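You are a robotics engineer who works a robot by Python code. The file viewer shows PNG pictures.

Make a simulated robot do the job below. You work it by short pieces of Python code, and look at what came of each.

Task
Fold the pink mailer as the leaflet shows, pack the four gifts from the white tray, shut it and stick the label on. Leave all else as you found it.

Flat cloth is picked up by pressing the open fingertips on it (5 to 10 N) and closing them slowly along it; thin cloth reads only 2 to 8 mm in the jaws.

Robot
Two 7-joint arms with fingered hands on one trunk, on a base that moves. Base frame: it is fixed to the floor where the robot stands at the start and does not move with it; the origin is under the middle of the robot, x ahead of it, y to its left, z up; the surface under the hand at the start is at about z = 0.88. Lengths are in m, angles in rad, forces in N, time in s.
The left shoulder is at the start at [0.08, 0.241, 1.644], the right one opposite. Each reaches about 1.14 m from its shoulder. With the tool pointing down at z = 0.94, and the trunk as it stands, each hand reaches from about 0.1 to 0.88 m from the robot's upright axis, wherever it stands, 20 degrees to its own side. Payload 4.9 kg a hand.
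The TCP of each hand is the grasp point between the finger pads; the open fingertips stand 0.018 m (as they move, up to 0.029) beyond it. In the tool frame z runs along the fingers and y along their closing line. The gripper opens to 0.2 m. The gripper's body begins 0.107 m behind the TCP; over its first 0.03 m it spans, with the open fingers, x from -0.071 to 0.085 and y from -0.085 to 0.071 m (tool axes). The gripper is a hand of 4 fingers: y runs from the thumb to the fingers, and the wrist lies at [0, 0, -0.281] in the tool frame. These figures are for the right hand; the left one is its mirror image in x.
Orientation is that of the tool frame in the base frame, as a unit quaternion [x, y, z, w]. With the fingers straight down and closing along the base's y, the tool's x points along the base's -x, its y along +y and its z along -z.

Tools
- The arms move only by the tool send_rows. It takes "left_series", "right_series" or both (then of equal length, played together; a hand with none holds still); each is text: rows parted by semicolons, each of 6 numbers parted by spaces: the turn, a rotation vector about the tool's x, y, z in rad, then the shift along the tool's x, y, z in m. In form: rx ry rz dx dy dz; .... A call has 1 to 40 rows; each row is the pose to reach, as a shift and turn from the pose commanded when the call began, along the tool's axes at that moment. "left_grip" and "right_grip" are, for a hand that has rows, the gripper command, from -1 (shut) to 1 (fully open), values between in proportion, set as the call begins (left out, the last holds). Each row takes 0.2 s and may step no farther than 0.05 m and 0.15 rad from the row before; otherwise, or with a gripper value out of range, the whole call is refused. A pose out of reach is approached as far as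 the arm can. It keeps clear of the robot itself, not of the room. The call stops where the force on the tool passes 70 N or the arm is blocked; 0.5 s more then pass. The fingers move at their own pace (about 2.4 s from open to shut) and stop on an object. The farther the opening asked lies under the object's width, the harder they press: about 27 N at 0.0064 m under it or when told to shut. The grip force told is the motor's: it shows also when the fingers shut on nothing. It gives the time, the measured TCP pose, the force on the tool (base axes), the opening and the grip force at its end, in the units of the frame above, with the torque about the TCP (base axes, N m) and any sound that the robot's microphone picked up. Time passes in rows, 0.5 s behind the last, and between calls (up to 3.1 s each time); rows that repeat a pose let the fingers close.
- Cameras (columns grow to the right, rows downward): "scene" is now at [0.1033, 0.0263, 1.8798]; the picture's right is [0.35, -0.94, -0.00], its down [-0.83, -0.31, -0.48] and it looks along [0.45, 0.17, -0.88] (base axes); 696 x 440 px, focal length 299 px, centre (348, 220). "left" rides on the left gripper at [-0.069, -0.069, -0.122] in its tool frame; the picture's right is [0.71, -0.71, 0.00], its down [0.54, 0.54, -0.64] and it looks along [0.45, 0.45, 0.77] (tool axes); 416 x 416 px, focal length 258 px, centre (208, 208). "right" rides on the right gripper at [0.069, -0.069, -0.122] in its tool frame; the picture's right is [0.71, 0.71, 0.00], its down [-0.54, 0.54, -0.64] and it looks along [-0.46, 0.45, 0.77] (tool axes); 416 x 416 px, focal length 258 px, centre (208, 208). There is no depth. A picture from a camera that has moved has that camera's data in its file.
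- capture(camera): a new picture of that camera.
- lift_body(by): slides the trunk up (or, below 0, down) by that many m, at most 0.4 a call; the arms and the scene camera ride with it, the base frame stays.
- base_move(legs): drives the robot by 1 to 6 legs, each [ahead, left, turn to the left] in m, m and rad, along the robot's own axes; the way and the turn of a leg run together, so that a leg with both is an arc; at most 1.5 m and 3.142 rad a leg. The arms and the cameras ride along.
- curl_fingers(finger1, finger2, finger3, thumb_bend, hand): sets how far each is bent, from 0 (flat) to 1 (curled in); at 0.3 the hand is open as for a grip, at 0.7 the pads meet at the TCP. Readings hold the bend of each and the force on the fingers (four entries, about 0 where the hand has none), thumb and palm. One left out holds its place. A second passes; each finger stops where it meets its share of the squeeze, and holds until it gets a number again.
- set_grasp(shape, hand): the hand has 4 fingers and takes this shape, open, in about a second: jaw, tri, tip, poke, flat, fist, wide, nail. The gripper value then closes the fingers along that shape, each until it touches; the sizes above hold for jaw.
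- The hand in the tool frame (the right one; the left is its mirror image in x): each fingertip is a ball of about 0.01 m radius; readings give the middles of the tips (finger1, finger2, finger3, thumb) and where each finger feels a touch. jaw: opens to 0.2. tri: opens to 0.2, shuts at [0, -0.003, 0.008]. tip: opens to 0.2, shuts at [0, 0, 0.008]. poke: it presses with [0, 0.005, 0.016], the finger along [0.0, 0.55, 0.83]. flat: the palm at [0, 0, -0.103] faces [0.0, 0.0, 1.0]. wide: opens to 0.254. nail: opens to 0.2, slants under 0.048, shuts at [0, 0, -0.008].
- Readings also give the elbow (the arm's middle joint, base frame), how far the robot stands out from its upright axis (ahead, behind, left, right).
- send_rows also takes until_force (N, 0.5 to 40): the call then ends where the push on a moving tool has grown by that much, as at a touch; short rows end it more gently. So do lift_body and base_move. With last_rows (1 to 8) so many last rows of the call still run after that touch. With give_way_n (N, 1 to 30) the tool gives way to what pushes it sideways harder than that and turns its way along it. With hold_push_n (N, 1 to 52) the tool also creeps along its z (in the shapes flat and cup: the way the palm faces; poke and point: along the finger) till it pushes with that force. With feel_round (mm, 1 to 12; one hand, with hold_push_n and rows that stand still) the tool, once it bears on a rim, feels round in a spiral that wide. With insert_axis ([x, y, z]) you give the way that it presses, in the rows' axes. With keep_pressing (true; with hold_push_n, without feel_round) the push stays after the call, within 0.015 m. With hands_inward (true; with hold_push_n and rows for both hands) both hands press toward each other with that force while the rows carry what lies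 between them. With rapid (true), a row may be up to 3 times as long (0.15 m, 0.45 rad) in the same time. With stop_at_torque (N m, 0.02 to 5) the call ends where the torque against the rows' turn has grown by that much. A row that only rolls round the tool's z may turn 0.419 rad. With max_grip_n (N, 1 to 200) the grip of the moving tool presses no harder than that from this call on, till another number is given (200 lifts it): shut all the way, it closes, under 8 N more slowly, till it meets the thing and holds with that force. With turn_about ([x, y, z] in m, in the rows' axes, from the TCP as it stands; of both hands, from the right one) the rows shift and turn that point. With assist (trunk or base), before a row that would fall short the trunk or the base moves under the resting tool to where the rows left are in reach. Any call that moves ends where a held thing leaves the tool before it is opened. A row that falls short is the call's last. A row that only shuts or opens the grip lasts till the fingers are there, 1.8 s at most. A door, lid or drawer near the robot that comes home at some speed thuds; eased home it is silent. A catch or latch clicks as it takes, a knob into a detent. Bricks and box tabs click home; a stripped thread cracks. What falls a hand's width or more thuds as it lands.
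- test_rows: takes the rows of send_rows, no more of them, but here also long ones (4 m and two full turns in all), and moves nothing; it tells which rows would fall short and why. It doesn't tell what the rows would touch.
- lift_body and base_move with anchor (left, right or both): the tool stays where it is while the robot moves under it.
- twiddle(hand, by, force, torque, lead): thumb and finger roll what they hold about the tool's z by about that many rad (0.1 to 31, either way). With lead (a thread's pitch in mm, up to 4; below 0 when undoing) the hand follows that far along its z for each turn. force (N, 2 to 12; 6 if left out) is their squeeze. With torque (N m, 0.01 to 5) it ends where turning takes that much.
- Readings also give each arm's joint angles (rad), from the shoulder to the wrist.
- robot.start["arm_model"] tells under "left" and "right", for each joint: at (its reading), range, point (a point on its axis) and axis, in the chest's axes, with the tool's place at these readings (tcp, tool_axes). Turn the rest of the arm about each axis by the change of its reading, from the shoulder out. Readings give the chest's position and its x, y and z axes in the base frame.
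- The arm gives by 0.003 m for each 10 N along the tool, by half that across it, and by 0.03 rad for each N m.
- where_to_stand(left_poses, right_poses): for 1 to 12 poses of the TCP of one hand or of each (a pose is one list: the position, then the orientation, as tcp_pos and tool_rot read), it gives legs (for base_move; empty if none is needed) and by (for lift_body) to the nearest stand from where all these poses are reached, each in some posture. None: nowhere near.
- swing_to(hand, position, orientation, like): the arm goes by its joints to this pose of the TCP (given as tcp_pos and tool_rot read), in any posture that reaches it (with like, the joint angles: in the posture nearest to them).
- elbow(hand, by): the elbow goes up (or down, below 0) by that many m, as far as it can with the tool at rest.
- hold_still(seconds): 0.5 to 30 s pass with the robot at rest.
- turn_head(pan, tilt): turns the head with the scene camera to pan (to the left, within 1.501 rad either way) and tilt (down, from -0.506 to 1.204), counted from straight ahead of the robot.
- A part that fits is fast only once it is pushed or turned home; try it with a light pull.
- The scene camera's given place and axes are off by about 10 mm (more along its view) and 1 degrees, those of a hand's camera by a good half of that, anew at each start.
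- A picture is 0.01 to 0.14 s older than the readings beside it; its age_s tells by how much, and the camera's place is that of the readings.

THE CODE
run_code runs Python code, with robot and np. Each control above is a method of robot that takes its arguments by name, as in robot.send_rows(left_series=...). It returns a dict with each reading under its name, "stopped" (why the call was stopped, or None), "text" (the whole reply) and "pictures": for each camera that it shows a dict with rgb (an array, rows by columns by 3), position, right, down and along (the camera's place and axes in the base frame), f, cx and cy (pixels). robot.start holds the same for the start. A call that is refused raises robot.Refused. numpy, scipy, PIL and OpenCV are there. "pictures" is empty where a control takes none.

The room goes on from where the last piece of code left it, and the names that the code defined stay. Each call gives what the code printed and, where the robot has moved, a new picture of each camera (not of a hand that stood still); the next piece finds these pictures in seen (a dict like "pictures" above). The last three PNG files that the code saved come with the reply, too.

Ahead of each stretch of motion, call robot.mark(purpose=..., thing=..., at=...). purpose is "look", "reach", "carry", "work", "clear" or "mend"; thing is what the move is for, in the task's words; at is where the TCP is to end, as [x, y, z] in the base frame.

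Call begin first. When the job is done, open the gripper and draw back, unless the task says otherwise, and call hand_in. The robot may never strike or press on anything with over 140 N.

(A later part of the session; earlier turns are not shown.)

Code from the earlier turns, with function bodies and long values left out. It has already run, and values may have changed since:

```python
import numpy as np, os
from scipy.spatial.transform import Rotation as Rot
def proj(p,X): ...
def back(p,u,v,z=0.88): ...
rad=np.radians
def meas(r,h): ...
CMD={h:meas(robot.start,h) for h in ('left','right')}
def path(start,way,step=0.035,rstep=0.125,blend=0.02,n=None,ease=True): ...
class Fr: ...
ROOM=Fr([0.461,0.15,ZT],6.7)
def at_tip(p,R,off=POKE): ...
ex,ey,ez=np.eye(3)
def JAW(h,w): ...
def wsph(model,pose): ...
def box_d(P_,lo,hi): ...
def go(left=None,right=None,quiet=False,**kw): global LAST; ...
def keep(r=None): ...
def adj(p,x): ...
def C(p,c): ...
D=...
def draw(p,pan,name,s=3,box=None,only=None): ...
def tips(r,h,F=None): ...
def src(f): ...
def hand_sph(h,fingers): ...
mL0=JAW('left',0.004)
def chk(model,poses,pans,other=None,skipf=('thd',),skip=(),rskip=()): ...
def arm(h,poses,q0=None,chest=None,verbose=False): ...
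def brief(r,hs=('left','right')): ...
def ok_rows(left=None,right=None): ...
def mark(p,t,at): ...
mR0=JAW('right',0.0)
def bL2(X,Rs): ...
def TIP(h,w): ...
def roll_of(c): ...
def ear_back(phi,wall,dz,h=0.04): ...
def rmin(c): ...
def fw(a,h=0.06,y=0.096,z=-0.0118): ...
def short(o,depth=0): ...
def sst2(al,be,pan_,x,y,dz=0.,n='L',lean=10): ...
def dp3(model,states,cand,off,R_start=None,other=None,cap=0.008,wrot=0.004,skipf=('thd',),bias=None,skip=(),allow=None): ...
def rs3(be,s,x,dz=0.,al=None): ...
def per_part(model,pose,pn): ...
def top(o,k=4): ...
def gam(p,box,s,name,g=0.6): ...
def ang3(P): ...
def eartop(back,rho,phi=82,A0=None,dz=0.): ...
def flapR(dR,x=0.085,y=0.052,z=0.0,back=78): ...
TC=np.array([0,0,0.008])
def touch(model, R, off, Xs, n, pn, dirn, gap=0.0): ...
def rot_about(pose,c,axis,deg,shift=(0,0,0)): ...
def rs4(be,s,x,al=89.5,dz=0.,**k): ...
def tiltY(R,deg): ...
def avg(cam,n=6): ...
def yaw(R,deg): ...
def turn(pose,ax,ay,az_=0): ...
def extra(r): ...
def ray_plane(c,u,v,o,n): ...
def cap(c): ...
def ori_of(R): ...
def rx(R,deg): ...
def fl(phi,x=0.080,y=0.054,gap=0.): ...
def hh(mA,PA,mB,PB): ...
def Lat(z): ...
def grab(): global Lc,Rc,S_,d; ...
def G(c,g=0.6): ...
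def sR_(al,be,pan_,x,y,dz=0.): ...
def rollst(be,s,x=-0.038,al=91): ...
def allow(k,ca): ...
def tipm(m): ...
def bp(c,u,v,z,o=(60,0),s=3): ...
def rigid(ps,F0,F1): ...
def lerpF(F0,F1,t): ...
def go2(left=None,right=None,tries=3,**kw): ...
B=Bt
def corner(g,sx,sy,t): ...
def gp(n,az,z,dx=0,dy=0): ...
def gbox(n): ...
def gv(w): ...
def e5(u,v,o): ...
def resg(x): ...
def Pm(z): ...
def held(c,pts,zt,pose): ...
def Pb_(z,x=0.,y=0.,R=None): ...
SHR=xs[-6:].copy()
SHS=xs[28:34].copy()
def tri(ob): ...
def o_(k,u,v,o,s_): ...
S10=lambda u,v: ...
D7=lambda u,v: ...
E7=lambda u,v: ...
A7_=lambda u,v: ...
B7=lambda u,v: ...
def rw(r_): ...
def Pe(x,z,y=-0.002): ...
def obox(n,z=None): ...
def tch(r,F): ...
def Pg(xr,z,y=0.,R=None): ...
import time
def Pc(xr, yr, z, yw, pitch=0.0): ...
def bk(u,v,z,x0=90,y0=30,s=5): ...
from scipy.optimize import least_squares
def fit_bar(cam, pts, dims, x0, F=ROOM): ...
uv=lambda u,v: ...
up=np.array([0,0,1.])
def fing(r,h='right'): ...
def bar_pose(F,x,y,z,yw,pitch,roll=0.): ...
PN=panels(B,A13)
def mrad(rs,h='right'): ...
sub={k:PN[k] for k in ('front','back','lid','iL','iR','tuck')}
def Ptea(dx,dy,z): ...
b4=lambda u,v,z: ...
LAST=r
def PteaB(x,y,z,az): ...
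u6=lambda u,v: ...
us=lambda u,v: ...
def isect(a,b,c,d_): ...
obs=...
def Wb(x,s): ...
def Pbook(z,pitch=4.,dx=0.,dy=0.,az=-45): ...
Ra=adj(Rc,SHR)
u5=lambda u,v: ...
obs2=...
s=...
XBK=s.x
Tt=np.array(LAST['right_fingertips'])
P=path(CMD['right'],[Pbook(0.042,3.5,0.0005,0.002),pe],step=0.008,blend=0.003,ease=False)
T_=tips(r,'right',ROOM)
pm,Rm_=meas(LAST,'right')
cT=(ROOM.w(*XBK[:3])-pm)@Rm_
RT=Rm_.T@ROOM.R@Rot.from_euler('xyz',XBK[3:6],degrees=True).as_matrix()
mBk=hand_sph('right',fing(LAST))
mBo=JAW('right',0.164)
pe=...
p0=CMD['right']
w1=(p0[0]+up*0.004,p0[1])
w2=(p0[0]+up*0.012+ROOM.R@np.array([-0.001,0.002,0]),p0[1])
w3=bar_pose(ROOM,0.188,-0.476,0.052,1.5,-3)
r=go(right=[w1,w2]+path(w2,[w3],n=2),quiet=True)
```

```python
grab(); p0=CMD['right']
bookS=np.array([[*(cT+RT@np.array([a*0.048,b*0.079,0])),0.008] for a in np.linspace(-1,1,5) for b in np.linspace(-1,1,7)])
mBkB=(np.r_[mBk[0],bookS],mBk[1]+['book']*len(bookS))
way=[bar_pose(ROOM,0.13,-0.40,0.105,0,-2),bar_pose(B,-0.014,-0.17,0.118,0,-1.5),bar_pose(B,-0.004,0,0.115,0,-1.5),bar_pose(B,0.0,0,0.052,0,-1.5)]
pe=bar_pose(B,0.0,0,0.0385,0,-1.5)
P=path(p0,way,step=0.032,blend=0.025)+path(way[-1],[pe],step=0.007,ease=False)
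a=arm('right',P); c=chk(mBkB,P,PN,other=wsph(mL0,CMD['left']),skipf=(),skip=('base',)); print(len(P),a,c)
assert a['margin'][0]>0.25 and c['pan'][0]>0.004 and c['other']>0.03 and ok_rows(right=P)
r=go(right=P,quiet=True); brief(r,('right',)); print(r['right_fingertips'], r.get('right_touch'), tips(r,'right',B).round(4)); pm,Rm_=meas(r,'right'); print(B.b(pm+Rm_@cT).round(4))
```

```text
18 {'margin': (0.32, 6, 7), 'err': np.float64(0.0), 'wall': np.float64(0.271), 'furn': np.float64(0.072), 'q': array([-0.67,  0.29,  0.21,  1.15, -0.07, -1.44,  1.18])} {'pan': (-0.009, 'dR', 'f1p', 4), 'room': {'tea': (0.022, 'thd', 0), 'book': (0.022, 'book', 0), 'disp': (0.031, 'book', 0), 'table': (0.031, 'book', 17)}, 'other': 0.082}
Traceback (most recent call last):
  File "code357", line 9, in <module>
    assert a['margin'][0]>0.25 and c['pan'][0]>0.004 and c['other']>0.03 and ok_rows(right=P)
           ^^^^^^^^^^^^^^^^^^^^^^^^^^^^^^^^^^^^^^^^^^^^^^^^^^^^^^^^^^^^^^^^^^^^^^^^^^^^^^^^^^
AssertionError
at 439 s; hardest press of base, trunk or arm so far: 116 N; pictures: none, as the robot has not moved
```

```python
way=[bar_pose(ROOM,0.085,-0.42,0.105,-1,-2),bar_pose(B,-0.016,-0.17,0.118,0,-1.5),bar_pose(B,-0.005,0,0.115,0,-1.5),bar_pose(B,0.0,0,0.052,0,-1.5)]
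P=path(p0,way,step=0.032,blend=0.025)+path(way[-1],[pe],step=0.007,ease=False)
a=arm('right',P); c=chk(mBkB,P,PN,other=wsph(mL0,CMD['left']),skipf=(),skip=('base',)); print(len(P),a,c)
assert a['margin'][0]>0.25 and c['pan'][0]>0.004 and c['other']>0.03 and ok_rows(right=P)
r=go(right=P,quiet=True); brief(r,('right',)); print(r['right_fingertips'], r.get('right_touch'), tips(r,'right',B).round(4)); pm,Rm_=meas(r,'right'); print(B.b(pm+Rm_@cT).round(4))
```

```text
18 {'margin': (0.32, 6, 7), 'err': np.float64(0.0), 'wall': np.float64(0.268), 'furn': np.float64(0.079), 'q': array([-0.66,  0.29,  0.19,  1.15, -0.07, -1.44,  1.19])} {'pan': (0.0055, 'lid', 'f1p', 17), 'room': {'tea': (0.021, 'thd', 0), 'book': (0.022, 'book', 0), 'disp': (0.027, 'book', 0), 'table': (0.031, 'book', 17)}, 'other': 0.082}
t 443.6 stopped None
  right [0.5737, 0.0429, 0.93] F [-1.2, -0.5, 1.5] ff [15.4, 15.2, 16.2, 0.0, 14.7, 0.0] w 0.145 q [-0.637, 0.283, 0.154, 1.164, -0.058, -1.445, 1.19] elb [0.2157, -0.1485, 1.3073]
[[0.0792, 0.0029, 0.0078], [0.0042, 0.0785, 0.0093], [-0.083, -0.0045, 0.009], [0.0001, -0.0871, 0.0086]] [[0.0753, -0.0005, 0.0093], [0.0008, 0.0749, 0.0094], [-0.079, 0.0007, 0.0091], [0.0041, -0.0832, 0.0057]] [[ 0.057   0.0596  0.0402]
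 [ 0.058  -0.0469  0.0402]
 [-0.0623 -0.0505  0.0404]
 [-0.0626  0.0667  0.0391]]
[-0.0011  0.0022  0.038 ]
at 444 s; hardest press of base, trunk or arm so far: 116 N; pictures: scene, right
```

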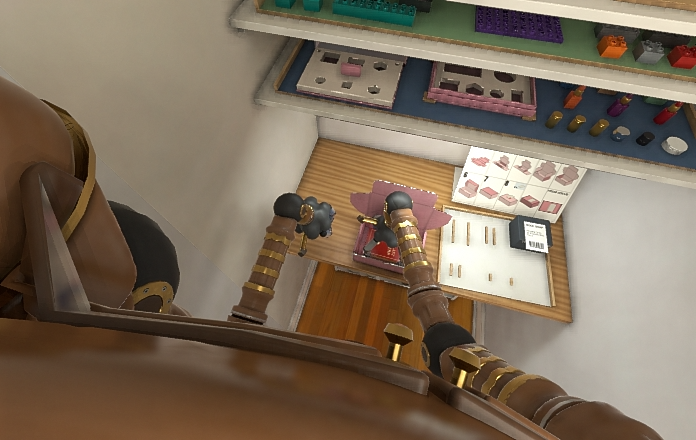

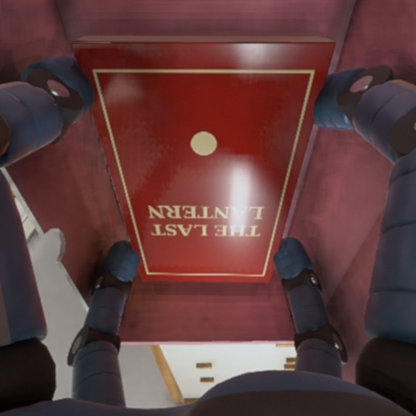

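```python
grab(); p0=CMD['right']
mark('clear','book',B.w(-0.02,0,0.125))
pa=(p0[0]+B.R@np.array([0.0005,0,0.0005]),p0[1])
r=go2(right=[pa]*3,right_grip=gv(0.167)); brief(r,('right',)); print(r['right_fingertips'], r.get('right_touch'))
if min(np.hypot(t[0],t[1]) for t in r['right_fingertips'])>0.0895 and max(r['right_finger forces'])<4:
    P=path(CMD['right'],[(pa[0]+B.R@np.array([0,0,0.05]),p0[1]),(pa[0]+B.R@np.array([-0.012,0,0.082]),p0[1])],step=0.025,blend=0.01)
    r=go2(right=P); brief(r,('right',)); print(tips(r,'right',B).round(3))
```

```text
t 446.4 stopped None
  right [0.5748, 0.0414, 0.93] F [0.6, 0.4, 0.0] ff [0.3, 3.1, 4.0, 0.1, 0.1, 0.1] w 0.1695 q [-0.637, 0.278, 0.154, 1.169, -0.058, -1.443, 1.19] elb [0.2109, -0.1499, 1.3063]
[[0.0942, 0.0006, 0.0078], [0.0002, 0.0941, 0.0096], [-0.0962, 0.0006, 0.0094], [0.0008, -0.0932, 0.0082]] [[0.1082, 0.0086, -0.0172], [0.0069, 0.1065, -0.0165], [-0.109, -0.007, -0.0166], None]
at 446 s; hardest press of base, trunk or arm so far: 116 N; pictures: scene, right
```

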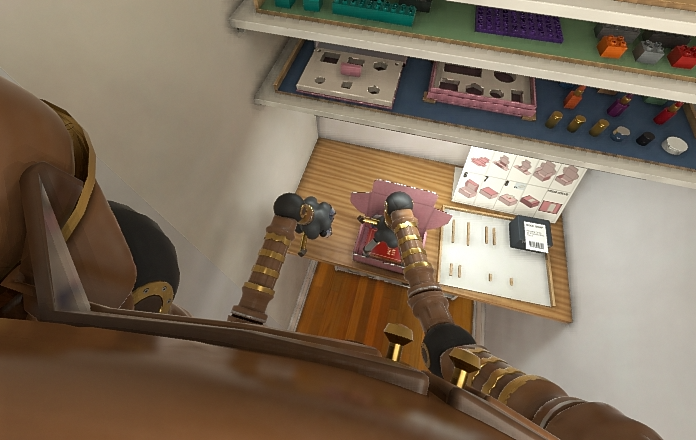

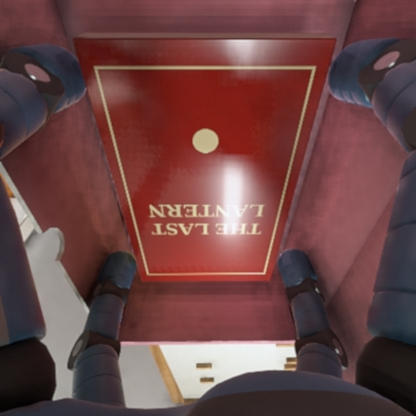

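```python
grab(); pa=CMD['right']
w=[(pa[0]+B.R@np.array([-0.0005,0,z]),pa[1]) for z in (0,0.002,0.008,0.022,0.045)]+[(pa[0]+B.R@np.array([-0.006,0,0.068]),pa[1]),(pa[0]+B.R@np.array([-0.014,0,0.082]),pa[1])]
r=go2(right=w,right_grip=gv(0.161)); brief(r,('right',)); print(tips(r,'right',B).round(3))
```

```text
.. stopped in row 7 (right hand): the held thing left the tool; the commanded pose is now the measured one
t 449.8 stopped None
  right [0.5611, 0.0393, 1.0115] F [-0.3, -0.3, -1.1] ff [0.0, 0.0, 0.1, 0.0, 0.0, 0.1] w 0.1604 q [-0.693, 0.229, 0.199, 1.436, -0.059, -1.663, 1.196] elb [0.1933, -0.1557, 1.2968]
[[ 0.05   0.066  0.121]
 [ 0.049 -0.062  0.123]
 [-0.077 -0.061  0.123]
 [-0.078  0.067  0.12 ]]
at 450 s; hardest press of base, trunk or arm so far: 116 N; pictures: scene, right
```

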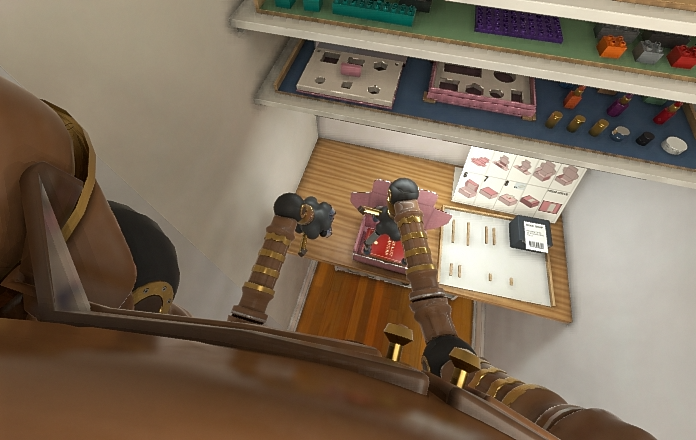

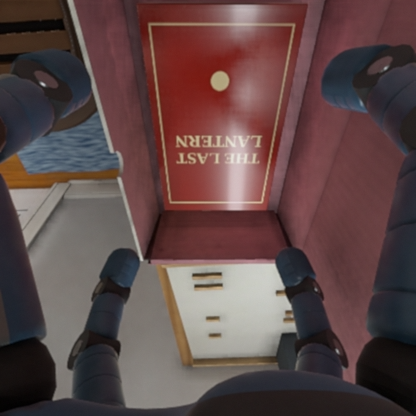

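```python
d=keep(); S_,Lc,Rc=[C(d[c],c) for c in ('scene','left','right')]; Sa=adj(S_,SHS); Ra=adj(Rc,SHR)
draw(Sa,PN,'s.png',s=8,box=(330,160,470,290))
def gm(c,g=0.6): q=dict(c); q['rgb']=(255*(c['rgb']/255.)**g).astype('uint8'); return q
draw(gm(Ra),PN,'r.png',s=3,only=('front','back','lid','rR','rL','iR'))
draw(gm(Lc),PN,'l.png',s=3,only=('front','back','lid','rL','dL','sL','tuck'))
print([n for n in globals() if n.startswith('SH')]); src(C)
```

```text
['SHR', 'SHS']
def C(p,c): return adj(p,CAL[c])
at 450 s; hardest press of base, trunk or arm so far: 116 N; pictures: s.png, r.png, l.png
```

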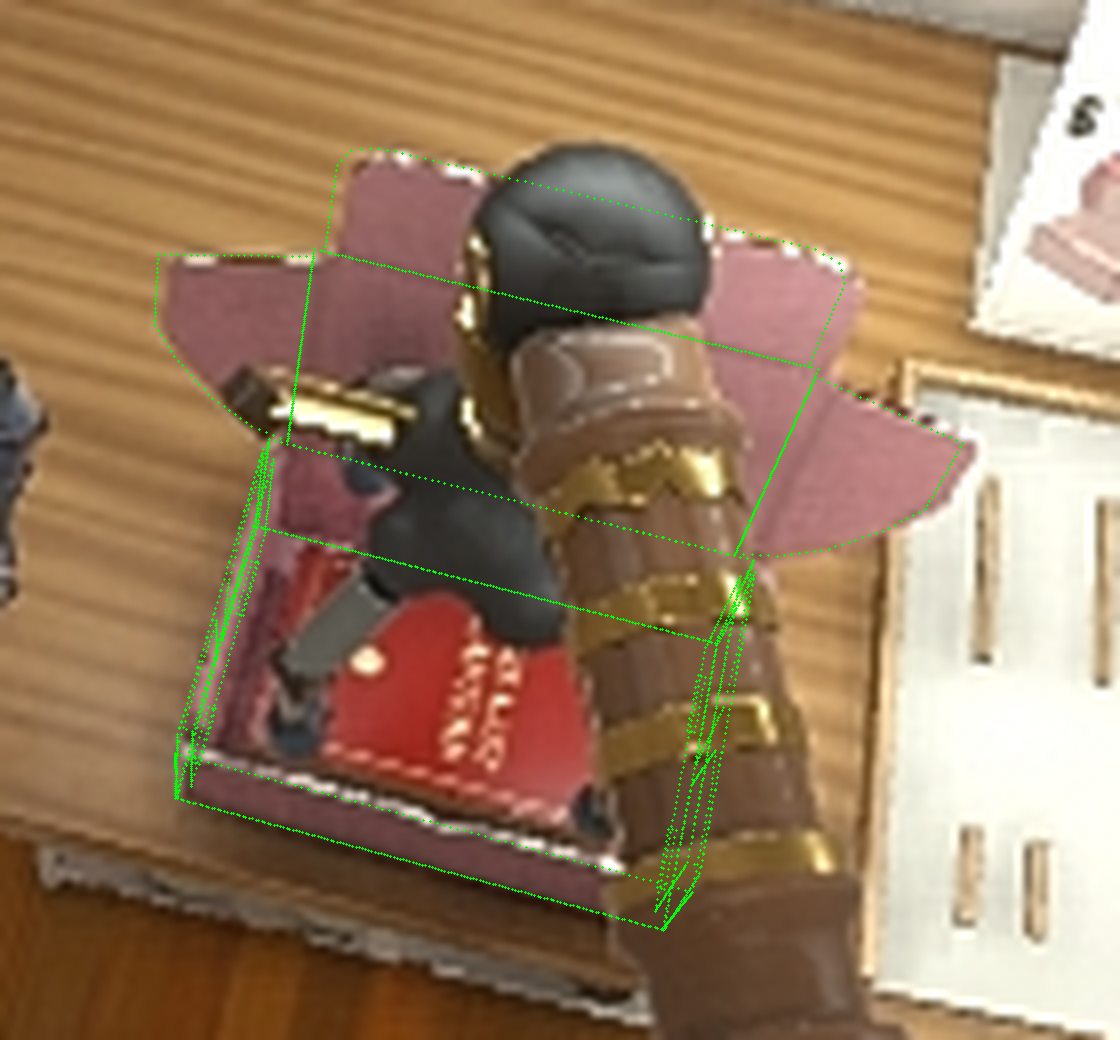

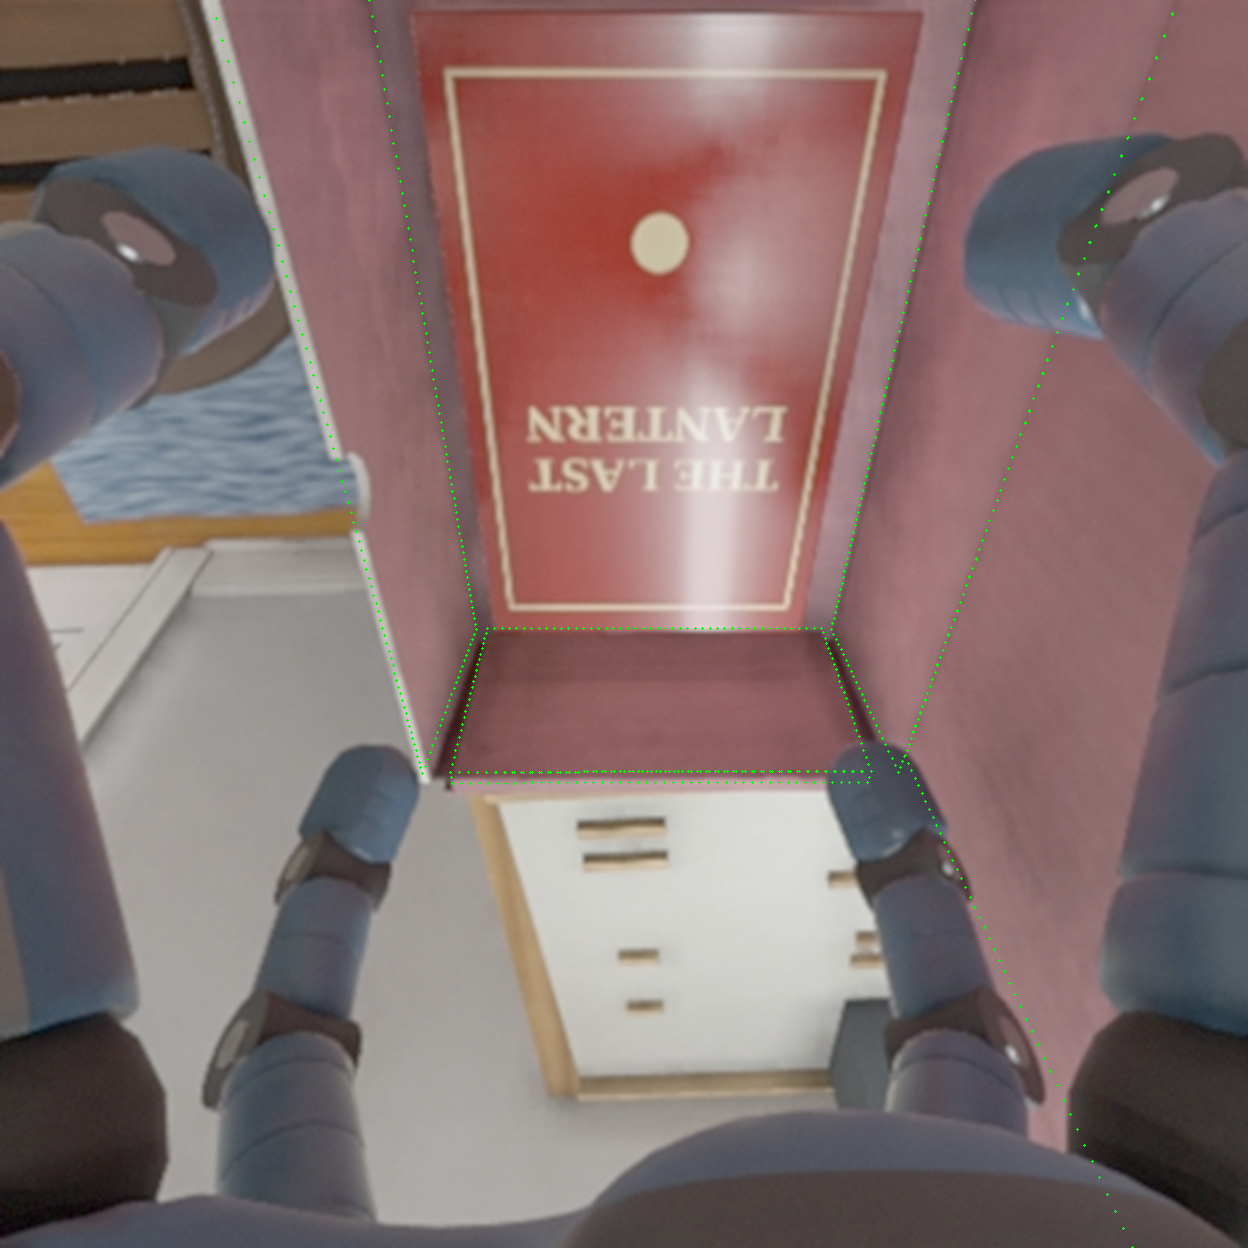

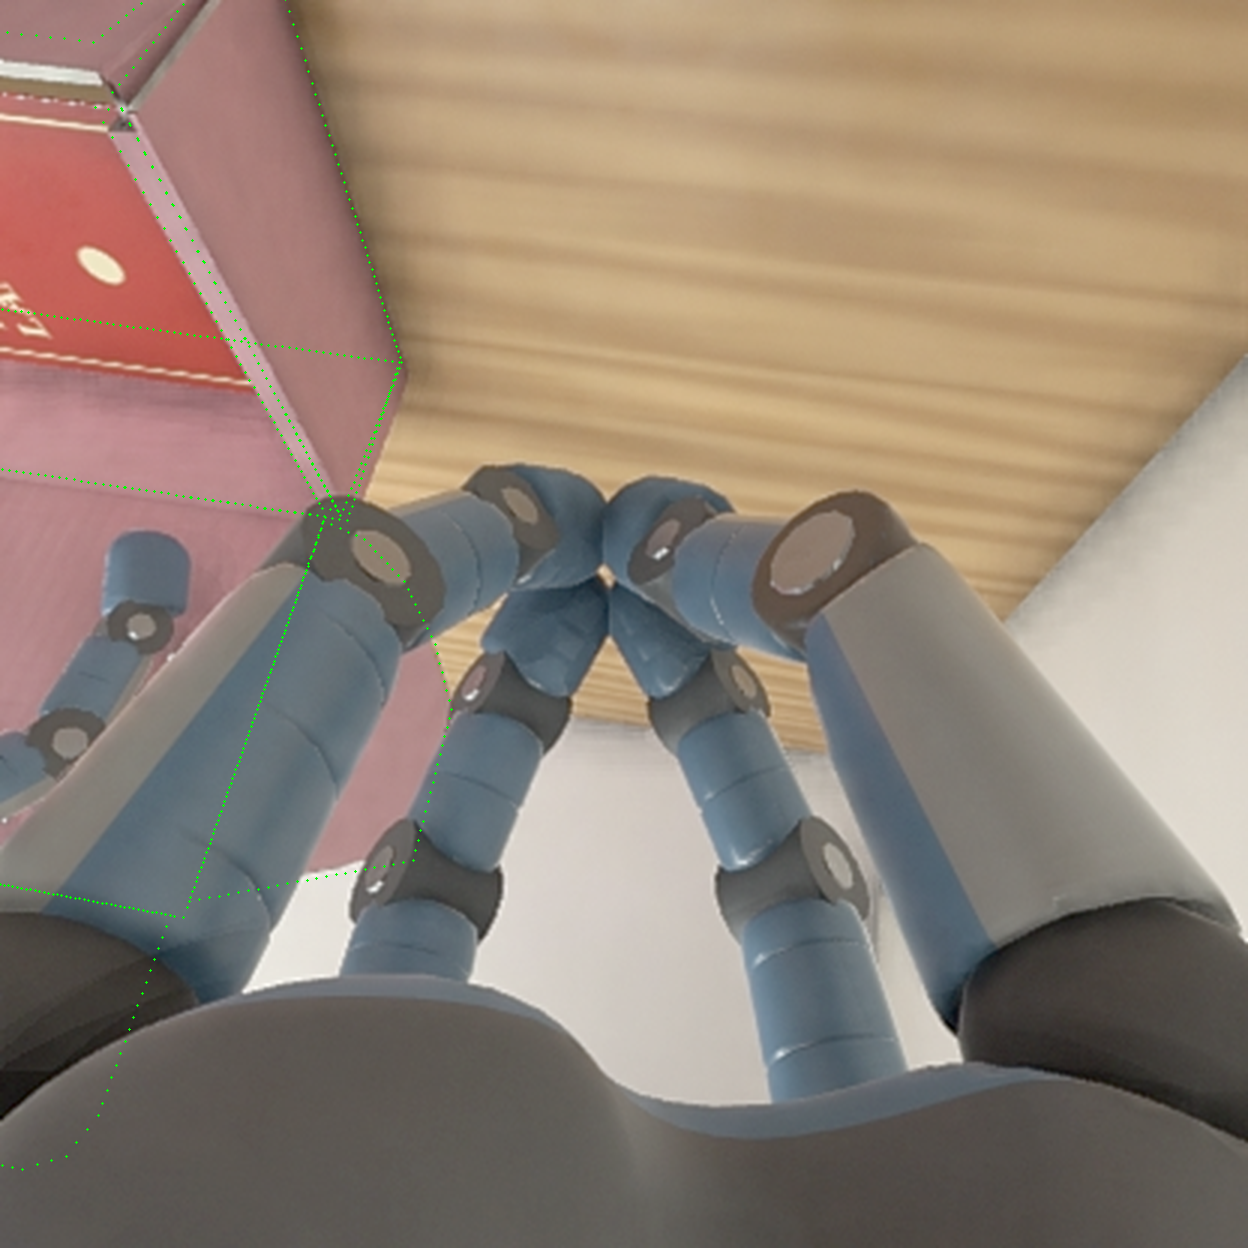

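```python
from scipy.optimize import minimize
SG={'left':1,'right':-1}; MH={'left':mL0,'right':mR0}
def oriw(h,w,fd,F=None):
    """wrist direction w and finger1's outward direction fd, both in F"""
    F=F or B; z=-np.array(w,float); z/=np.linalg.norm(z); f=np.array(fd,float); f=f-z*(f@z); f/=np.linalg.norm(f)
    x_=f if h=='right' else -f
    return F.R@np.c_[x_,np.cross(z,x_),z]
def oriS(h,tilt,fwd,spin):
    """wrist leans outward by tilt, toward the robot by fwd; finger1 points to the robot at spin 0, inward at spin 90"""
    s=SG[h]; Rm=Rot.from_rotvec([0,-rad(fwd),0]).as_matrix()@Rot.from_rotvec([-s*rad(tilt),0,0]).as_matrix()
    return oriw(h,Rm@ez,Rm@np.array([-np.cos(rad(spin)),-s*np.sin(rad(spin)),0]))
def lidk(alpha,back=84.):
    Hh=np.array([D['a']+D['hb']*np.cos(rad(back)),0,D['hb']*np.sin(rad(back))]); a=rad(alpha)
    return Hh,np.array([np.cos(a),0,np.sin(a)]),np.array([-np.sin(a),0,np.cos(a)])
DU=np.array([(0.002,0),(0.007,0.018),(0.022,0.038),(0.045,0.056),(0.068,0.068),(0.120,0.068),(0.144,0)])
def flapk(s,alpha,phi,back=84.):
    Hh,u,n=lidk(alpha,back); p=rad(phi); e=s*np.cos(p)*ey+np.sin(p)*n; m=-n*np.cos(p)+s*np.sin(p)*ey
    return Hh+s*D['lw']*ey,np.c_[u,e,m]
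def polyd(q,pts):
    e0=pts; ed=np.roll(pts,-1,0)-e0; w=q[:,None,:2]-e0[None]; t=np.clip((w*ed).sum(2)/(ed*ed).sum(1),0,1); dv=w-t[...,None]*ed; dd=np.linalg.norm(dv,axis=2); j=dd.argmin(1); i=np.arange(len(q))
    cr=ed[None,:,0]*w[...,1]-ed[None,:,1]*w[...,0]; ins=(cr>=0).all(1)|(cr<=0).all(1)
    c=np.where(ins[:,None],q[:,:2],q[:,:2]-dv[i,j]); return np.c_[c,np.zeros(len(q))]
def sphB(h,pose):
    s=wsph(MH[h],pose); return (s[:,:3]-B.c)@B.R,s[:,3]+0.001
def flap_pose(h,R,alpha,phi,x,y,gap=0.,back=84.):
    """tip centre over flap point (x,y), slid along the normal to touch"""
    o,M=flapk(SG[h],alpha,phi,back); t=0.06
    for _ in range(40):
        X=o+M@np.array([x,y,t]); c,rr=sphB(h,at_tip(B.w(*X),R,TC)); q=(c-o)@M; cp=polyd(q,DU); dd=np.linalg.norm(q-cp,axis=1)-rr; i=dd.argmin()
        if abs(dd[i]-gap)<5e-5: break
        t-=(dd[i]-gap)*0.9
    return at_tip(B.w(*X),R,TC),MH[h][1][i],cp[i,:2].round(3),round(t,4)
def plan1(h,phis,alpha=85.):
    out=[]
    for ph in phis:
        R=oriS(h,np.interp(ph,[0,40,100],[36,38,50]),np.interp(ph,[0,100],[-8,8]),np.interp(ph,[0,100],[-5,45]))
        out.append(flap_pose(h,R,alpha,ph,np.interp(ph,[0,100],[0.075,0.092]),np.interp(ph,[0,50,100],[0.052,0.044,0.040])))
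    return out
PH=np.arange(0,101,10)
for h in ('left','right'):
    o=plan1(h,PH)
    for ph,(ps,nm,cp,t) in zip(PH,o): print(h,ph,B.b(ps[0]+ps[1]@TC).round(3),nm,cp,t)
    P_=path(CMD[h],[o[0][0]]); a=arm(h,P_); print(a); print(arm(h,[x_[0] for x_ in o],q0=a['q']))
```

```text
left 0 [0.136 0.16  0.147] f1m [0.1   0.068] 0.0463
left 10 [0.124 0.165 0.15 ] f1m [0.091 0.066] 0.0433
left 20 [0.112 0.167 0.153] f1m [0.094 0.068] 0.0412
left 30 [0.1   0.168 0.156] f1m [0.096 0.068] 0.0386
left 40 [0.089 0.165 0.158] f1m [0.099 0.068] 0.0357
left 50 [0.078 0.16  0.161] f1m [0.101 0.068] 0.032
left 60 [0.067 0.153 0.164] f1m [0.104 0.068] 0.0277
left 70 [0.059 0.144 0.166] f1m [0.106 0.068] 0.0231
left 80 [0.054 0.133 0.168] f1m [0.109 0.068] 0.0186
left 90 [0.051 0.125 0.17 ] f2d [0.099 0.035] 0.018
left 100 [0.049 0.119 0.172] f2d [0.1   0.034] 0.0184
{'margin': (0.31, 6, 8), 'err': np.float64(0.0), 'wall': np.float64(0.043), 'furn': np.float64(0.052), 'q': array([ 0.07,  0.49,  0.26,  0.97,  0.47, -1.7 , -1.81])}
{'margin': (0.27, 6, 4), 'err': np.float64(0.0), 'wall': np.float64(0.027), 'furn': np.float64(0.052), 'q': array([-0.08,  0.13,  0.4 ,  1.42,  0.82, -1.65, -1.06])}
right 0 [ 0.135 -0.16   0.147] f1m [0.1   0.068] 0.0449
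right 10 [ 0.122 -0.164  0.15 ] f1m [0.091 0.066] 0.0418
right 20 [ 0.111 -0.167  0.153] f1m [0.093 0.067] 0.0397
right 30 [ 0.099 -0.167  0.156] f1m [0.096 0.068] 0.0372
right 40 [ 0.088 -0.165  0.158] f1m [0.098 0.068] 0.0345
right 50 [ 0.077 -0.16   0.161] f1m [0.1   0.068] 0.031
right 60 [ 0.067 -0.152  0.164] f1m [0.103 0.068] 0.027
right 70 [ 0.059 -0.143  0.166] f1m [0.106 0.068] 0.0227
right 80 [ 0.054 -0.133  0.168] f1m [0.108 0.068] 0.0184
right 90 [ 0.051 -0.124  0.17 ] f2d [0.097 0.036] 0.017
right 100 [ 0.049 -0.118  0.172] f2d [0.099 0.035] 0.0173
{'margin': (0.36, 6, 0), 'err': np.float64(0.0), 'wall': np.float64(0.271), 'furn': np.float64(0.044), 'q': array([-0.02,  0.64,  0.17,  0.72,  0.49, -1.61, -1.85])}
{'margin': (0.31, 6, 6), 'err': np.float64(0.0), 'wall': np.float64(0.258), 'furn': np.float64(0.044), 'q': array([-0.17,  0.24,  0.35,  1.29,  0.79, -1.65, -1.1 ])}
at 450 s; hardest press of base, trunk or arm so far: 116 N; pictures: none, as the robot has not moved
```

```python
EDGE=np.concatenate([np.linspace(DU[i],DU[i+1],8) for i in range(5)])
def rim_gap(s,alpha,phi,back=84.):
    o,M=flapk(s,alpha,phi,back); Pp=o+EDGE@M[:,:2].T; Pp[:,1]*=s
    return (box_d(Pp,[-0.073,0.1105,0],[0.073,0.1185,0.0805])-0.001).min(), (np.where((Pp[:,2]<0.0805)&(Pp[:,0]<0.073),Pp[:,1],0)).max()
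def sim1(PL,PR,mu=1.0,mut=0.45,W=3.8,off=(0,0),sub=3,x0=None,verbose=True):
    # x: alpha, phiL, phiR (deg), box x, y (mm)
    x=np.array([85.,0,-2,off[0]*1e3,off[1]*1e3]) if x0 is None else np.array(x0,float); rest=np.array([85.,0,-2.]); kk=np.array([0.15,0.10,0.10])/rad(65); Y=65.; K=4000.
    prev=[]; out=[]; n=max(len(PL),len(PR)); g=lambda P_,i:P_[min(i,len(P_)-1)]
    for i in range(1,n):
      for t in np.linspace(0,1,sub+1)[1:]:
        S={}
        for h,P_ in (('left',PL),('right',PR)):
            a_,b_=sphB(h,g(P_,i-1)),sphB(h,g(P_,i)); m=np.array([k[0] in 'ft' for k in MH[h][1]]); S[h]=((a_[0]*(1-t)+b_[0]*t)[m],a_[1][m])
        Rh={h:B.R.T@g(P_,i)[1] for h,P_ in (('left',PL),('right',PR))}
        def cont(x):
            res=[]
            for j,h in enumerate(('left','right')):
                o,M=flapk(SG[h],x[0],x[1+j]); o=o+np.r_[x[3:]*1e-3,0]; q=(S[h][0]-o)@M; cp=polyd(q,DU); v=q-cp; dn=np.linalg.norm(v,axis=1); res.append((o,M,cp,v/dn[:,None],S[h][1]-dn))
            return res
        xp=x.copy()
        def E(x):
            e=0.5*(kk*rad(x[:3]-rest)**2).sum()+0.026*np.sin(rad(x[0]))+mut*W*np.sqrt(((x[3:]-xp[3:])**2).sum()+0.01**2)*1e-3; cs=cont(x)
            for c in cs: e+=0.5*K*max(0,c[4].max())**2
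            for j,k_,lp,tl,nw,N in prev:
                h=('left','right')[j]; dv=(S[h][0][k_]+Rh[h]@tl)-(cs[j][0]+cs[j][1]@lp); dv=dv-nw*(dv@nw); e+=mu*N*np.sqrt(dv@dv+1e-4**2)
            return e*1e3
        for it in range(2):
            x=minimize(E,x,method='BFGS',options=dict(gtol=1e-3)).x
            if prev and it==0:
                cs=cont(x); prev=[(j,k_,lp,tl,nw,0.5*N+0.5*K*max(0,cs[j][4].max())) for j,k_,lp,tl,nw,N in prev]
        cs=cont(x); prev=[]; Ns=[0,0]
        for j,c in enumerate(cs):
            k_=c[4].argmax(); h=('left','right')[j]
            if c[4][k_]>0: Ns[j]=K*c[4][k_]; prev.append((j,k_,c[2][k_],Rh[h].T@(c[0]+c[1]@c[2][k_]-S[h][0][k_]),c[1]@c[3][k_],Ns[j]))
        rest=np.maximum(rest,x[:3]-Y)
      out.append(np.r_[x,Ns,rim_gap(1,x[0],x[1])[0]*1e3,rim_gap(-1,x[0],x[2])[0]*1e3])
      if verbose: print(i,out[-1].round(1))
    return np.array(out)
np.set_printoptions(suppress=True,linewidth=170)
PH=np.r_[-6,np.arange(0,101,10)]
PL1=[o[0] for o in plan1('left',PH)]; PR1=[o[0] for o in plan1('right',PH)]
t0=time.time()
for mu in (1.0,0.5,0.2):
    print('mu',mu); sim1(PL1,PR1,mu)
print(time.time()-t0)
```

```text
mu 1.0
1 [85.4 -0.  -0.7 -0.  -0.   0.   0.   9.8  9.8]
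2 [90.8  2.1  2.1 -0.  -0.   0.1  0.1  9.1  9.2]
3 [96.2  4.6  4.5 -0.  -0.   0.1  0.2  8.2  8.2]
4 [101.4   6.9   6.8  -0.    0.    0.2   0.2   7.2   7.3]
5 [106.5   8.6   8.2  -0.    0.    0.2   0.3   6.4   6.5]
6 [111.6   9.    8.5  -0.    0.    0.3   0.3   5.9   6. ]
7 [116.3   8.4   7.5  -0.    0.    0.3   0.3   5.6   5.8]
8 [119.8   6.9   5.7  -0.1   0.    0.3   0.3   5.7   5.9]
9 [120.6  12.5  11.7  -0.1  -0.    0.5   0.4   4.5   4.7]
10 [122.8  14.6  13.7  -0.1  -0.    0.5   0.6   4.    4.2]
11 [126.3  11.7  10.1  -0.1   0.    0.5   0.5   4.4   4.7]
mu 0.5
1 [85.4 -0.  -0.7 -0.   0.   0.   0.   9.8  9.8]
2 [90.8  2.1  2.1 -0.  -0.   0.   0.1  9.1  9.2]
3 [96.3  4.5  4.4 -0.   0.   0.1  0.2  8.2  8.3]
4 [101.7   6.6   6.4  -0.    0.    0.2   0.2   7.3   7.3]
5 [106.9   7.9   7.6  -0.    0.    0.2   0.2   6.5   6.6]
6 [112.    8.3   7.7  -0.    0.    0.2   0.3   6.    6.1]
7 [116.6   7.7   6.8  -0.    0.    0.3   0.3   5.8   5.9]
8 [119.8   6.9   5.7  -0.    0.    0.3   0.3   5.7   5.9]
9 [120.6  12.5  11.7  -0.1   0.    0.4   0.4   4.5   4.7]
10 [123.9  12.2  11.2  -0.1   0.    0.4   0.5   4.4   4.6]
11 [126.8  10.3   8.6  -0.1   0.    0.4   0.5   4.6   4.9]
mu 0.2
1 [85.4 -0.  -0.7 -0.   0.   0.   0.   9.8  9.8]
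2 [90.8  2.1  2.1 -0.   0.   0.   0.1  9.1  9.2]
3 [96.3  4.5  4.4 -0.   0.   0.1  0.1  8.2  8.3]
4 [101.8   6.4   6.2  -0.    0.    0.2   0.2   7.3   7.3]
5 [107.1   7.6   7.2  -0.    0.    0.2   0.2   6.5   6.6]
6 [112.1   7.9   7.4  -0.    0.    0.2   0.3   6.    6.2]
7 [116.7   7.4   6.5  -0.    0.    0.3   0.3   5.8   6. ]
8 [119.8   6.9   5.7  -0.    0.    0.3   0.3   5.7   5.9]
9 [120.6  12.5  11.7  -0.1   0.    0.4   0.4   4.5   4.7]
10 [124.3  11.4  10.3  -0.1   0.    0.4   0.4   4.5   4.7]
11 [127.    9.8   8.   -0.1   0.    0.4   0.4   4.7   5. ]
8.875126600265503
at 450 s; hardest press of base, trunk or arm so far: 116 N; pictures: none, as the robot has not moved
```

```python
def sim1(PL,PR,mu=1.0,mut=0.45,W=3.8,off=(0,0),sub=4,verbose=True,amax=lambda i:999,tq=1.0):
    x=np.array([85.,0,-2,off[0]*1e3,off[1]*1e3]); rest=np.array([85.,0,-2.]); kk=tq*np.array([0.15,0.10,0.10])/rad(65); Y=65.; K=3000.
    prev=[]; out=[]; n=max(len(PL),len(PR)); g=lambda P_,i:P_[min(i,len(P_)-1)]
    msk={h:np.array([k[0] in 'ft' for k in MH[h][1]]) for h in MH}
    for i in range(1,n):
      for t in np.linspace(0,1,sub+1)[1:]:
        S={}; Rh={}
        for h,P_ in (('left',PL),('right',PR)):
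            pa,pb=g(P_,i-1),g(P_,i); ps=(pa[0]*(1-t)+pb[0]*t,pa[1]@Rot.from_rotvec(t*Rot.from_matrix(pa[1].T@pb[1]).as_rotvec()).as_matrix())
            c_,r_=sphB(h,ps); S[h]=(c_[msk[h]],r_[msk[h]]); Rh[h]=B.R.T@ps[1]
        def cont(x):
            res=[]
            for j,h in enumerate(('left','right')):
                o,M=flapk(SG[h],x[0],x[1+j]); o=o+np.r_[x[3:]*1e-3,0]; q=(S[h][0]-o)@M; cp=polyd(q,DU); v=q-cp; dn=np.linalg.norm(v,axis=1); res.append((o,M,cp,v/dn[:,None],S[h][1]-dn))
            return res
        xp=x.copy(); am=amax(i)
        def E(x):
            e=0.5*(kk*rad(x[:3]-rest)**2).sum()+0.026*(np.sin(rad(x[0]))-np.cos(rad(85))*rad(x[0]))+mut*W*np.sqrt(((x[3:]-xp[3:])**2).sum()+0.01**2)*1e-3+0.5*20*rad(max(0,x[0]-am))**2; cs=cont(x)
            for c in cs: e+=0.5*K*max(0,c[4].max())**2
            for j,k_,lp,tl,nw,N in prev:
                h=('left','right')[j]; dv=(S[h][0][k_]+Rh[h]@tl)-(cs[j][0]+cs[j][1]@lp); dv=dv-nw*(dv@nw); e+=mu*N*np.sqrt(dv@dv+5e-5**2)
            return e*1e3
        x=minimize(E,x,method='BFGS',options=dict(gtol=1e-3)).x
        cs=cont(x); oldN={p_[0]:p_[5] for p_ in prev}; prev=[]; Ns=[0,0]; cps=[0,0,0,0]
        for j,c in enumerate(cs):
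            k_=c[4].argmax(); h=('left','right')[j]
            if c[4][k_]>0: Ns[j]=K*c[4][k_]; cps[2*j:2*j+2]=c[2][k_][:2]*1e3; prev.append((j,k_,c[2][k_],Rh[h].T@(c[0]+c[1]@c[2][k_]-S[h][0][k_]),c[1]@c[3][k_],0.5*Ns[j]+0.5*oldN.get(j,Ns[j])))
        rest=np.maximum(rest,x[:3]-Y)
      out.append(np.r_[x,Ns,cps,rim_gap(1,x[0],x[1])[0]*1e3,rim_gap(-1,x[0],x[2])[0]*1e3])
      if verbose: print(i,out[-1].round(1))
    return np.array(out)
def plan1(h,phis,alpha=88.,xs=(0.055,0.085),ys=(0.055,0.056,0.054)):
    out=[]
    for ph in phis:
        R=oriS(h,np.interp(ph,[0,40,100],[36,38,50]),np.interp(ph,[0,100],[-8,4]),np.interp(ph,[0,100],[-5,45]))
        out.append(flap_pose(h,R,alpha if np.isscalar(alpha) else np.interp(ph,*alpha),ph,np.interp(ph,[0,60,100],[xs[0],xs[0]*0.7+xs[1]*0.3,xs[1]]),np.interp(ph,[0,50,100],ys)))
    return out
PH=np.r_[-14,np.arange(0,101,10)]
oL=plan1('left',PH,xs=(0.07,0.085)); oR=plan1('right',PH,alpha=([-14,0,40,100],[86,88,93,90]),xs=(0.05,0.085))
for h,o in (('left',oL),('right',oR)):
    for ph,(ps,nm,cp,t) in zip(PH,o): print(h,ph,B.b(ps[0]+ps[1]@TC).round(3),nm,cp,t)
PL1=[o[0] for o in oL]; PR1=[oR[0][0]]*len(PH)+[o[0] for o in oR]
for mu in (1.0,0.5):
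    print('mu',mu); sim1(PL1,PR1,mu,amax=lambda i:88 if i<len(PH) else 999)
```

```text
left -14 [0.149 0.148 0.144] f1m [0.108 0.068] 0.0512
left 0 [0.13  0.162 0.145] f1m [0.085 0.067] 0.0444
left 10 [0.118 0.169 0.146] f1m [0.087 0.068] 0.0422
left 20 [0.104 0.173 0.147] f1m [0.089 0.068] 0.0388
left 30 [0.088 0.173 0.149] f1m [0.091 0.068] 0.0344
left 40 [0.072 0.169 0.15 ] f1m [0.092 0.068] 0.0288
left 50 [0.059 0.162 0.151] f1d [0.088 0.068] 0.0248
left 60 [0.049 0.155 0.152] f1d [0.084 0.068] 0.0223
left 70 [0.041 0.145 0.155] f1d [0.087 0.068] 0.0201
left 80 [0.036 0.135 0.158] f1d [0.084 0.064] 0.0183
left 90 [0.032 0.125 0.161] f2d [0.09  0.047] 0.018
left 100 [0.03  0.116 0.163] f2d [0.092 0.047] 0.0186
right -14 [ 0.15  -0.148  0.122] f1m [0.087 0.068] 0.0513
right 0 [ 0.128 -0.162  0.125] f1m [0.065 0.067] 0.0428
right 10 [ 0.114 -0.169  0.128] f1m [0.068 0.068] 0.0404
right 20 [ 0.099 -0.172  0.13 ] f1m [0.072 0.068] 0.037
right 30 [ 0.083 -0.172  0.132] f1m [0.075 0.068] 0.033
right 40 [ 0.067 -0.169  0.133] f1m [0.078 0.068] 0.0287
right 50 [ 0.054 -0.162  0.134] f1d [0.074 0.068] 0.024
right 60 [ 0.044 -0.154  0.136] f1d [0.077 0.068] 0.021
right 70 [ 0.036 -0.144  0.142] f1d [0.077 0.068] 0.019
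right 80 [ 0.031 -0.134  0.148] f1d [0.077 0.062] 0.0172
right 90 [ 0.028 -0.124  0.155] f2d [0.085 0.048] 0.017
right 100 [ 0.027 -0.116  0.162] f2m [0.114 0.034] 0.018
mu 1.0
1 [86.7  1.6 -2.  -0.   0.   0.   0.  85.7 67.   0.   0.   9.6  9.8]
2 [88.   9.9 -2.  -0.   0.   0.2  0.  87.2 68.   0.   0.   7.9  9.7]
3 [88.1 19.8 -2.  -0.   0.   0.4  0.  88.9 68.   0.   0.   5.7  9.7]
4 [88.1 29.7 -2.  -0.  -0.   0.6  0.  90.7 68.   0.   0.   3.7  9.7]
5 [88.1 39.5 -2.  -0.  -0.   0.8  0.  92.4 68.   0.   0.   2.   9.7]
6 [88.1 49.6 -2.  -0.1 -0.   0.9  0.  88.3 68.   0.   0.   1.2  9.7]
7 [88.2 59.4 -2.  -0.1 -0.1  1.3  0.  83.9 68.   0.   0.   1.   9.7]
8 [88.  69.4 -2.  -0.1 -0.1  1.5  0.  87.1 68.   0.   0.   0.7  9.7]
9 [87.4 78.5 -2.  -0.8 -1.1  1.6  0.  83.4 64.6  0.   0.   0.8  9.8]
10 [85.5 83.1 -2.  -4.2 -6.2  1.6  0.  84.8 65.4  0.   0.   1.6  9.9]
11 [ 83.7  88.1  -2.   -6.4 -10.    1.6   0.   86.1  66.2   0.    0.    2.5   9.9]
12 [ 83.7  88.   -2.   -6.4 -10.1   1.5   0.   86.1  66.2   0.    0.    2.5   9.9]
13 [ 83.7  88.    1.7  -6.4 -10.2   1.5   0.1  86.1  66.2  89.5  68.    2.4   9.8]
14 [ 83.7  87.9  12.7  -6.4 -10.3   1.5   0.3  86.1  66.2  80.3  68.    2.4   7.7]
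15 [ 83.7  87.6  25.6  -6.4 -10.6   1.5   0.7  86.1  66.2  70.2  62.6   2.4   5.1]
16 [ 83.8  87.3  38.9  -6.5 -10.9   1.5   1.   86.2  66.2  71.   66.3   2.3   2.9]
17 [ 83.8  87.2  51.1  -6.6 -11.    1.5   1.2  86.3  66.   71.3  68.    2.3   1.9]
18 [ 83.9  87.2  60.8  -6.6 -11.    1.5   1.2  86.3  65.9  72.1  68.    2.3   1.8]
19 [ 83.9  87.2  69.7  -6.6 -11.    1.5   1.4  86.4  65.9  68.3  68.    2.3   1.4]
20 [ 83.9  87.2  81.   -6.6 -11.    1.5   2.9  86.4  65.8  93.1  37.4   2.3   1.6]
21 [ 83.9  87.3  93.6  -6.6 -11.    1.5   2.8  86.4  65.8  98.7  38.5   2.3   3.2]
22 [ 83.9  87.3 103.8  -6.7 -10.9   1.5   2.7  86.4  65.8 104.5  39.3   2.3   4.9]
23 [ 83.8  87.4 112.4  -6.7 -10.9   1.5   2.6  86.3  65.9 110.3  40.    2.3   6.2]
mu 0.5
1 [86.7  1.6 -2.  -0.   0.   0.   0.  85.8 67.   0.   0.   9.6  9.8]
2 [88.   9.9 -2.  -0.  -0.   0.2  0.  87.2 68.   0.   0.   7.9  9.7]
3 [88.1 19.8 -2.  -0.  -0.   0.4  0.  88.9 68.   0.   0.   5.7  9.7]
4 [88.1 29.6 -2.  -0.  -0.   0.7  0.  90.7 68.   0.   0.   3.7  9.7]
5 [88.1 39.5 -2.  -0.  -0.   0.8  0.  86.7 68.   0.   0.   2.   9.7]
6 [88.1 49.5 -2.  -0.  -0.1  1.1  0.  88.2 68.   0.   0.   1.2  9.7]
7 [88.1 59.4 -2.  -0.1 -0.1  1.3  0.  83.9 68.   0.   0.   1.   9.7]
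8 [88.  69.4 -2.  -0.1 -0.2  1.5  0.  87.1 68.   0.   0.   0.7  9.7]
9 [87.8 79.3 -2.  -0.1 -0.3  1.6  0.  83.9 64.3  0.   0.   0.8  9.8]
10 [87.2 86.6 -2.  -0.7 -2.3  1.6  0.  86.5 65.3  0.   0.   1.8  9.8]
11 [85.7 90.  -2.  -2.3 -7.8  1.7  0.  88.1 66.7  0.   0.   2.5  9.8]
12 [85.7 90.  -2.  -2.3 -7.9  1.5  0.  88.1 66.7  0.   0.   2.5  9.8]
13 [85.7 89.9  2.  -2.3 -8.   1.5  0.1 88.1 66.8 77.2 67.2  2.5  9.6]
14 [85.7 89.9 13.1 -2.4 -8.   1.5  0.3 88.1 66.7 80.  68.   2.5  7.4]
15 [85.8 89.8 25.8 -2.4 -8.1  1.5  0.7 88.1 66.7 70.5 65.4  2.5  4.8]
16 [85.9 89.7 38.3 -2.4 -8.1  1.5  0.9 88.3 66.5 71.9 68.   2.5  2.5]
17 [86.  89.7 49.1 -2.4 -8.2  1.5  1.1 88.4 66.4 72.7 68.   2.4  1.6]
18 [86.  89.7 58.2 -2.4 -8.2  1.5  1.  88.4 66.3 68.4 68.   2.4  1.4]
19 [86.  89.7 67.4 -2.4 -8.2  1.5  1.3 88.4 66.2 64.8 66.3  2.4  1.1]
20 [86.  89.7 77.2 -2.4 -8.2  1.5  2.6 88.5 66.2 94.  39.5  2.4  1. ]
21 [86.1 89.8 89.5 -2.4 -8.1  1.5  2.7 88.5 66.2 99.8 39.8  2.4  2.4]
22 [ 86.   89.8  99.7  -2.5  -8.1   1.5   2.6  88.4  66.3 105.6  40.    2.4   4.1]
23 [ 85.5  89.8 108.2  -2.5  -8.1   1.5   2.6  87.9  66.9 111.1  40.7   2.5   5.5]
at 450 s; hardest press of base, trunk or arm so far: 116 N; pictures: none, as the robot has not moved
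```

```python
def plan1(h,phis,alpha=88.,xs=(0.048,0.08),ys=(0.056,0.058,0.056),fw=(-10,-2),tl=(38,42,50)):
    out=[]
    for ph in phis:
        R=oriS(h,np.interp(ph,[0,40,100],tl),np.interp(ph,[0,100],fw),np.interp(ph,[0,100],[-5,45]))
        out.append(flap_pose(h,R,alpha if np.isscalar(alpha) else np.interp(ph,*alpha),ph,np.interp(ph,[0,60,100],[xs[0],xs[0]*0.7+xs[1]*0.3,xs[1]]),np.interp(ph,[0,50,100],ys)))
    return out
PH=np.r_[-14,np.arange(0,98,9.7)]
al=([-14,0,25,60,100],[86,86,92,92,90])
oL=plan1('left',PH,alpha=al); oR=plan1('right',PH,alpha=al)
for ph,(ps,nm,cp,t) in zip(PH,oL): print(round(ph),B.b(ps[0]+ps[1]@TC).round(3),nm,cp,t)
PL1=[o[0] for o in oL]
for lag in (5,7):
  PR1=[oR[0][0]]*lag+[o[0] for o in oR]
  for mu in (1.0,0.5,0.3):
    o=sim1(PL1,PR1,mu,verbose=False); print('lag',lag,'mu',mu,'alpha',o[:,0].round(),'\n   L',o[:,1].round(),'\n   R',o[:,2].round(),'slide',o[-1,3:5].round(1),'gap',o[:,-2:].min(0).round(1),'cp',o[-1,5:11].round(1))
```

```text
-14 [0.149 0.15  0.12 ] f1m [0.074 0.068] 0.0501
0 [0.131 0.164 0.121] f1m [0.064 0.066] 0.0441
10 [0.116 0.17  0.125] f1m [0.068 0.068] 0.0409
19 [0.098 0.173 0.128] f1m [0.071 0.068] 0.0363
29 [0.081 0.173 0.129] f1m [0.074 0.068] 0.031
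39 [0.066 0.169 0.13 ] f1d [0.071 0.068] 0.0262
48 [0.054 0.163 0.131] f1d [0.068 0.068] 0.0231
58 [0.044 0.156 0.133] f1d [0.069 0.068] 0.0213
68 [0.036 0.147 0.137] f1d [0.074 0.068] 0.0195
78 [0.031 0.138 0.143] f1d [0.073 0.065] 0.0183
87 [0.027 0.128 0.149] f2d [0.079 0.048] 0.0177
97 [0.025 0.119 0.155] f2d [0.085 0.048] 0.0185
lag 5 mu 1.0 alpha [85. 91. 95. 98. 98. 97. 96. 94. 89. 86. 84. 84. 84. 83. 83. 83.] 
   L [ 1.  7. 15. 26. 37. 47. 56. 65. 71. 77. 82. 82. 82. 86. 89. 90.] 
   R [ -2.  -2.  -2.  -2.  -2.  -2.   2.  16.  30.  44.  58.  68.  78.  84.  94. 107.] slide [-19.5  -5.4] gap [-0.5  1.4] cp [  2.5   4.   80.2  40.3 102.6  26.4]
lag 5 mu 0.5 alpha [85. 91. 96. 99. 99. 98. 97. 96. 96. 95. 93. 93. 93. 93. 93. 92.] 
   L [ 1.  7. 15. 25. 36. 46. 56. 66. 75. 86. 94. 94. 94. 94. 94. 94.] 
   R [ -2.  -2.  -2.  -2.  -2.  -2.   1.  15.  27.  38.  49.  59.  68.  78.  89. 100.] slide [-1.5 -1.9] gap [-0.7 -0.1] cp [  2.3   3.8  86.3  44.  106.6  28.1]
lag 5 mu 0.3 alpha [ 85.  91.  96. 100. 102. 112. 121. 128. 130. 134. 135. 136. 137. 139. 140. 141.] 
   L [ 1.  7. 15. 24. 34. 35. 32. 27. 28. 25. 27. 24. 21. 18. 15. 13.] 
   R [-2. -2. -2. -2. -2. -2. -2. -2. -2. -2.  2.  9. 13. 14. 14. 11.] slide [-0.3 -0.2] gap [0.7 3.5] cp [  0.5   0.6 108.1  38.3 107.5  36.2]
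lag 7 mu 1.0 alpha [85. 91. 95. 98. 98. 97. 96. 94. 90. 86. 83. 83. 83. 83. 83. 83. 83. 83.] 
   L [ 1.  7. 15. 26. 37. 47. 56. 66. 72. 77. 80. 80. 79. 79. 81. 85. 89. 89.] 
   R [ -2.  -2.  -2.  -2.  -2.  -2.  -2.  -2.   4.  19.  36.  50.  61.  71.  79.  87.  94. 107.] slide [-17.3  -5.9] gap [-0.5  1.5] cp [  2.3   3.7  79.8  42.8 102.3  29. ]
lag 7 mu 0.5 alpha [85. 91. 96. 99. 99. 98. 97. 95. 93. 91. 90. 90. 90. 90. 90. 90. 90. 89.] 
   L [ 1.  7. 15. 25. 36. 46. 56. 66. 74. 79. 86. 86. 86. 86. 86. 86. 89. 89.] 
   R [ -2.  -2.  -2.  -2.  -2.  -2.  -2.  -2.   4.  19.  33.  46.  56.  66.  74.  85.  94. 107.] slide [-6.3 -5.9] gap [-0.7  0.1] cp [  2.3   3.8  84.1  44.3 105.1  27.9]
lag 7 mu 0.3 alpha [ 85.  91.  96. 100. 102. 112. 121. 128. 130. 134. 135. 135. 135. 136. 137. 139. 140. 141.] 
   L [ 1.  7. 15. 24. 34. 35. 32. 27. 28. 25. 27. 26. 26. 24. 21. 18. 15. 13.] 
   R [-2. -2. -2. -2. -2. -2. -2. -2. -2. -2. -2. -2.  1.  9. 13. 14. 14. 11.] slide [-0.3 -0.2] gap [0.7 3.5] cp [  0.5   0.6 108.1  38.4 107.5  36.2]
at 450 s; hardest press of base, trunk or arm so far: 116 N; pictures: none, as the robot has not moved
```

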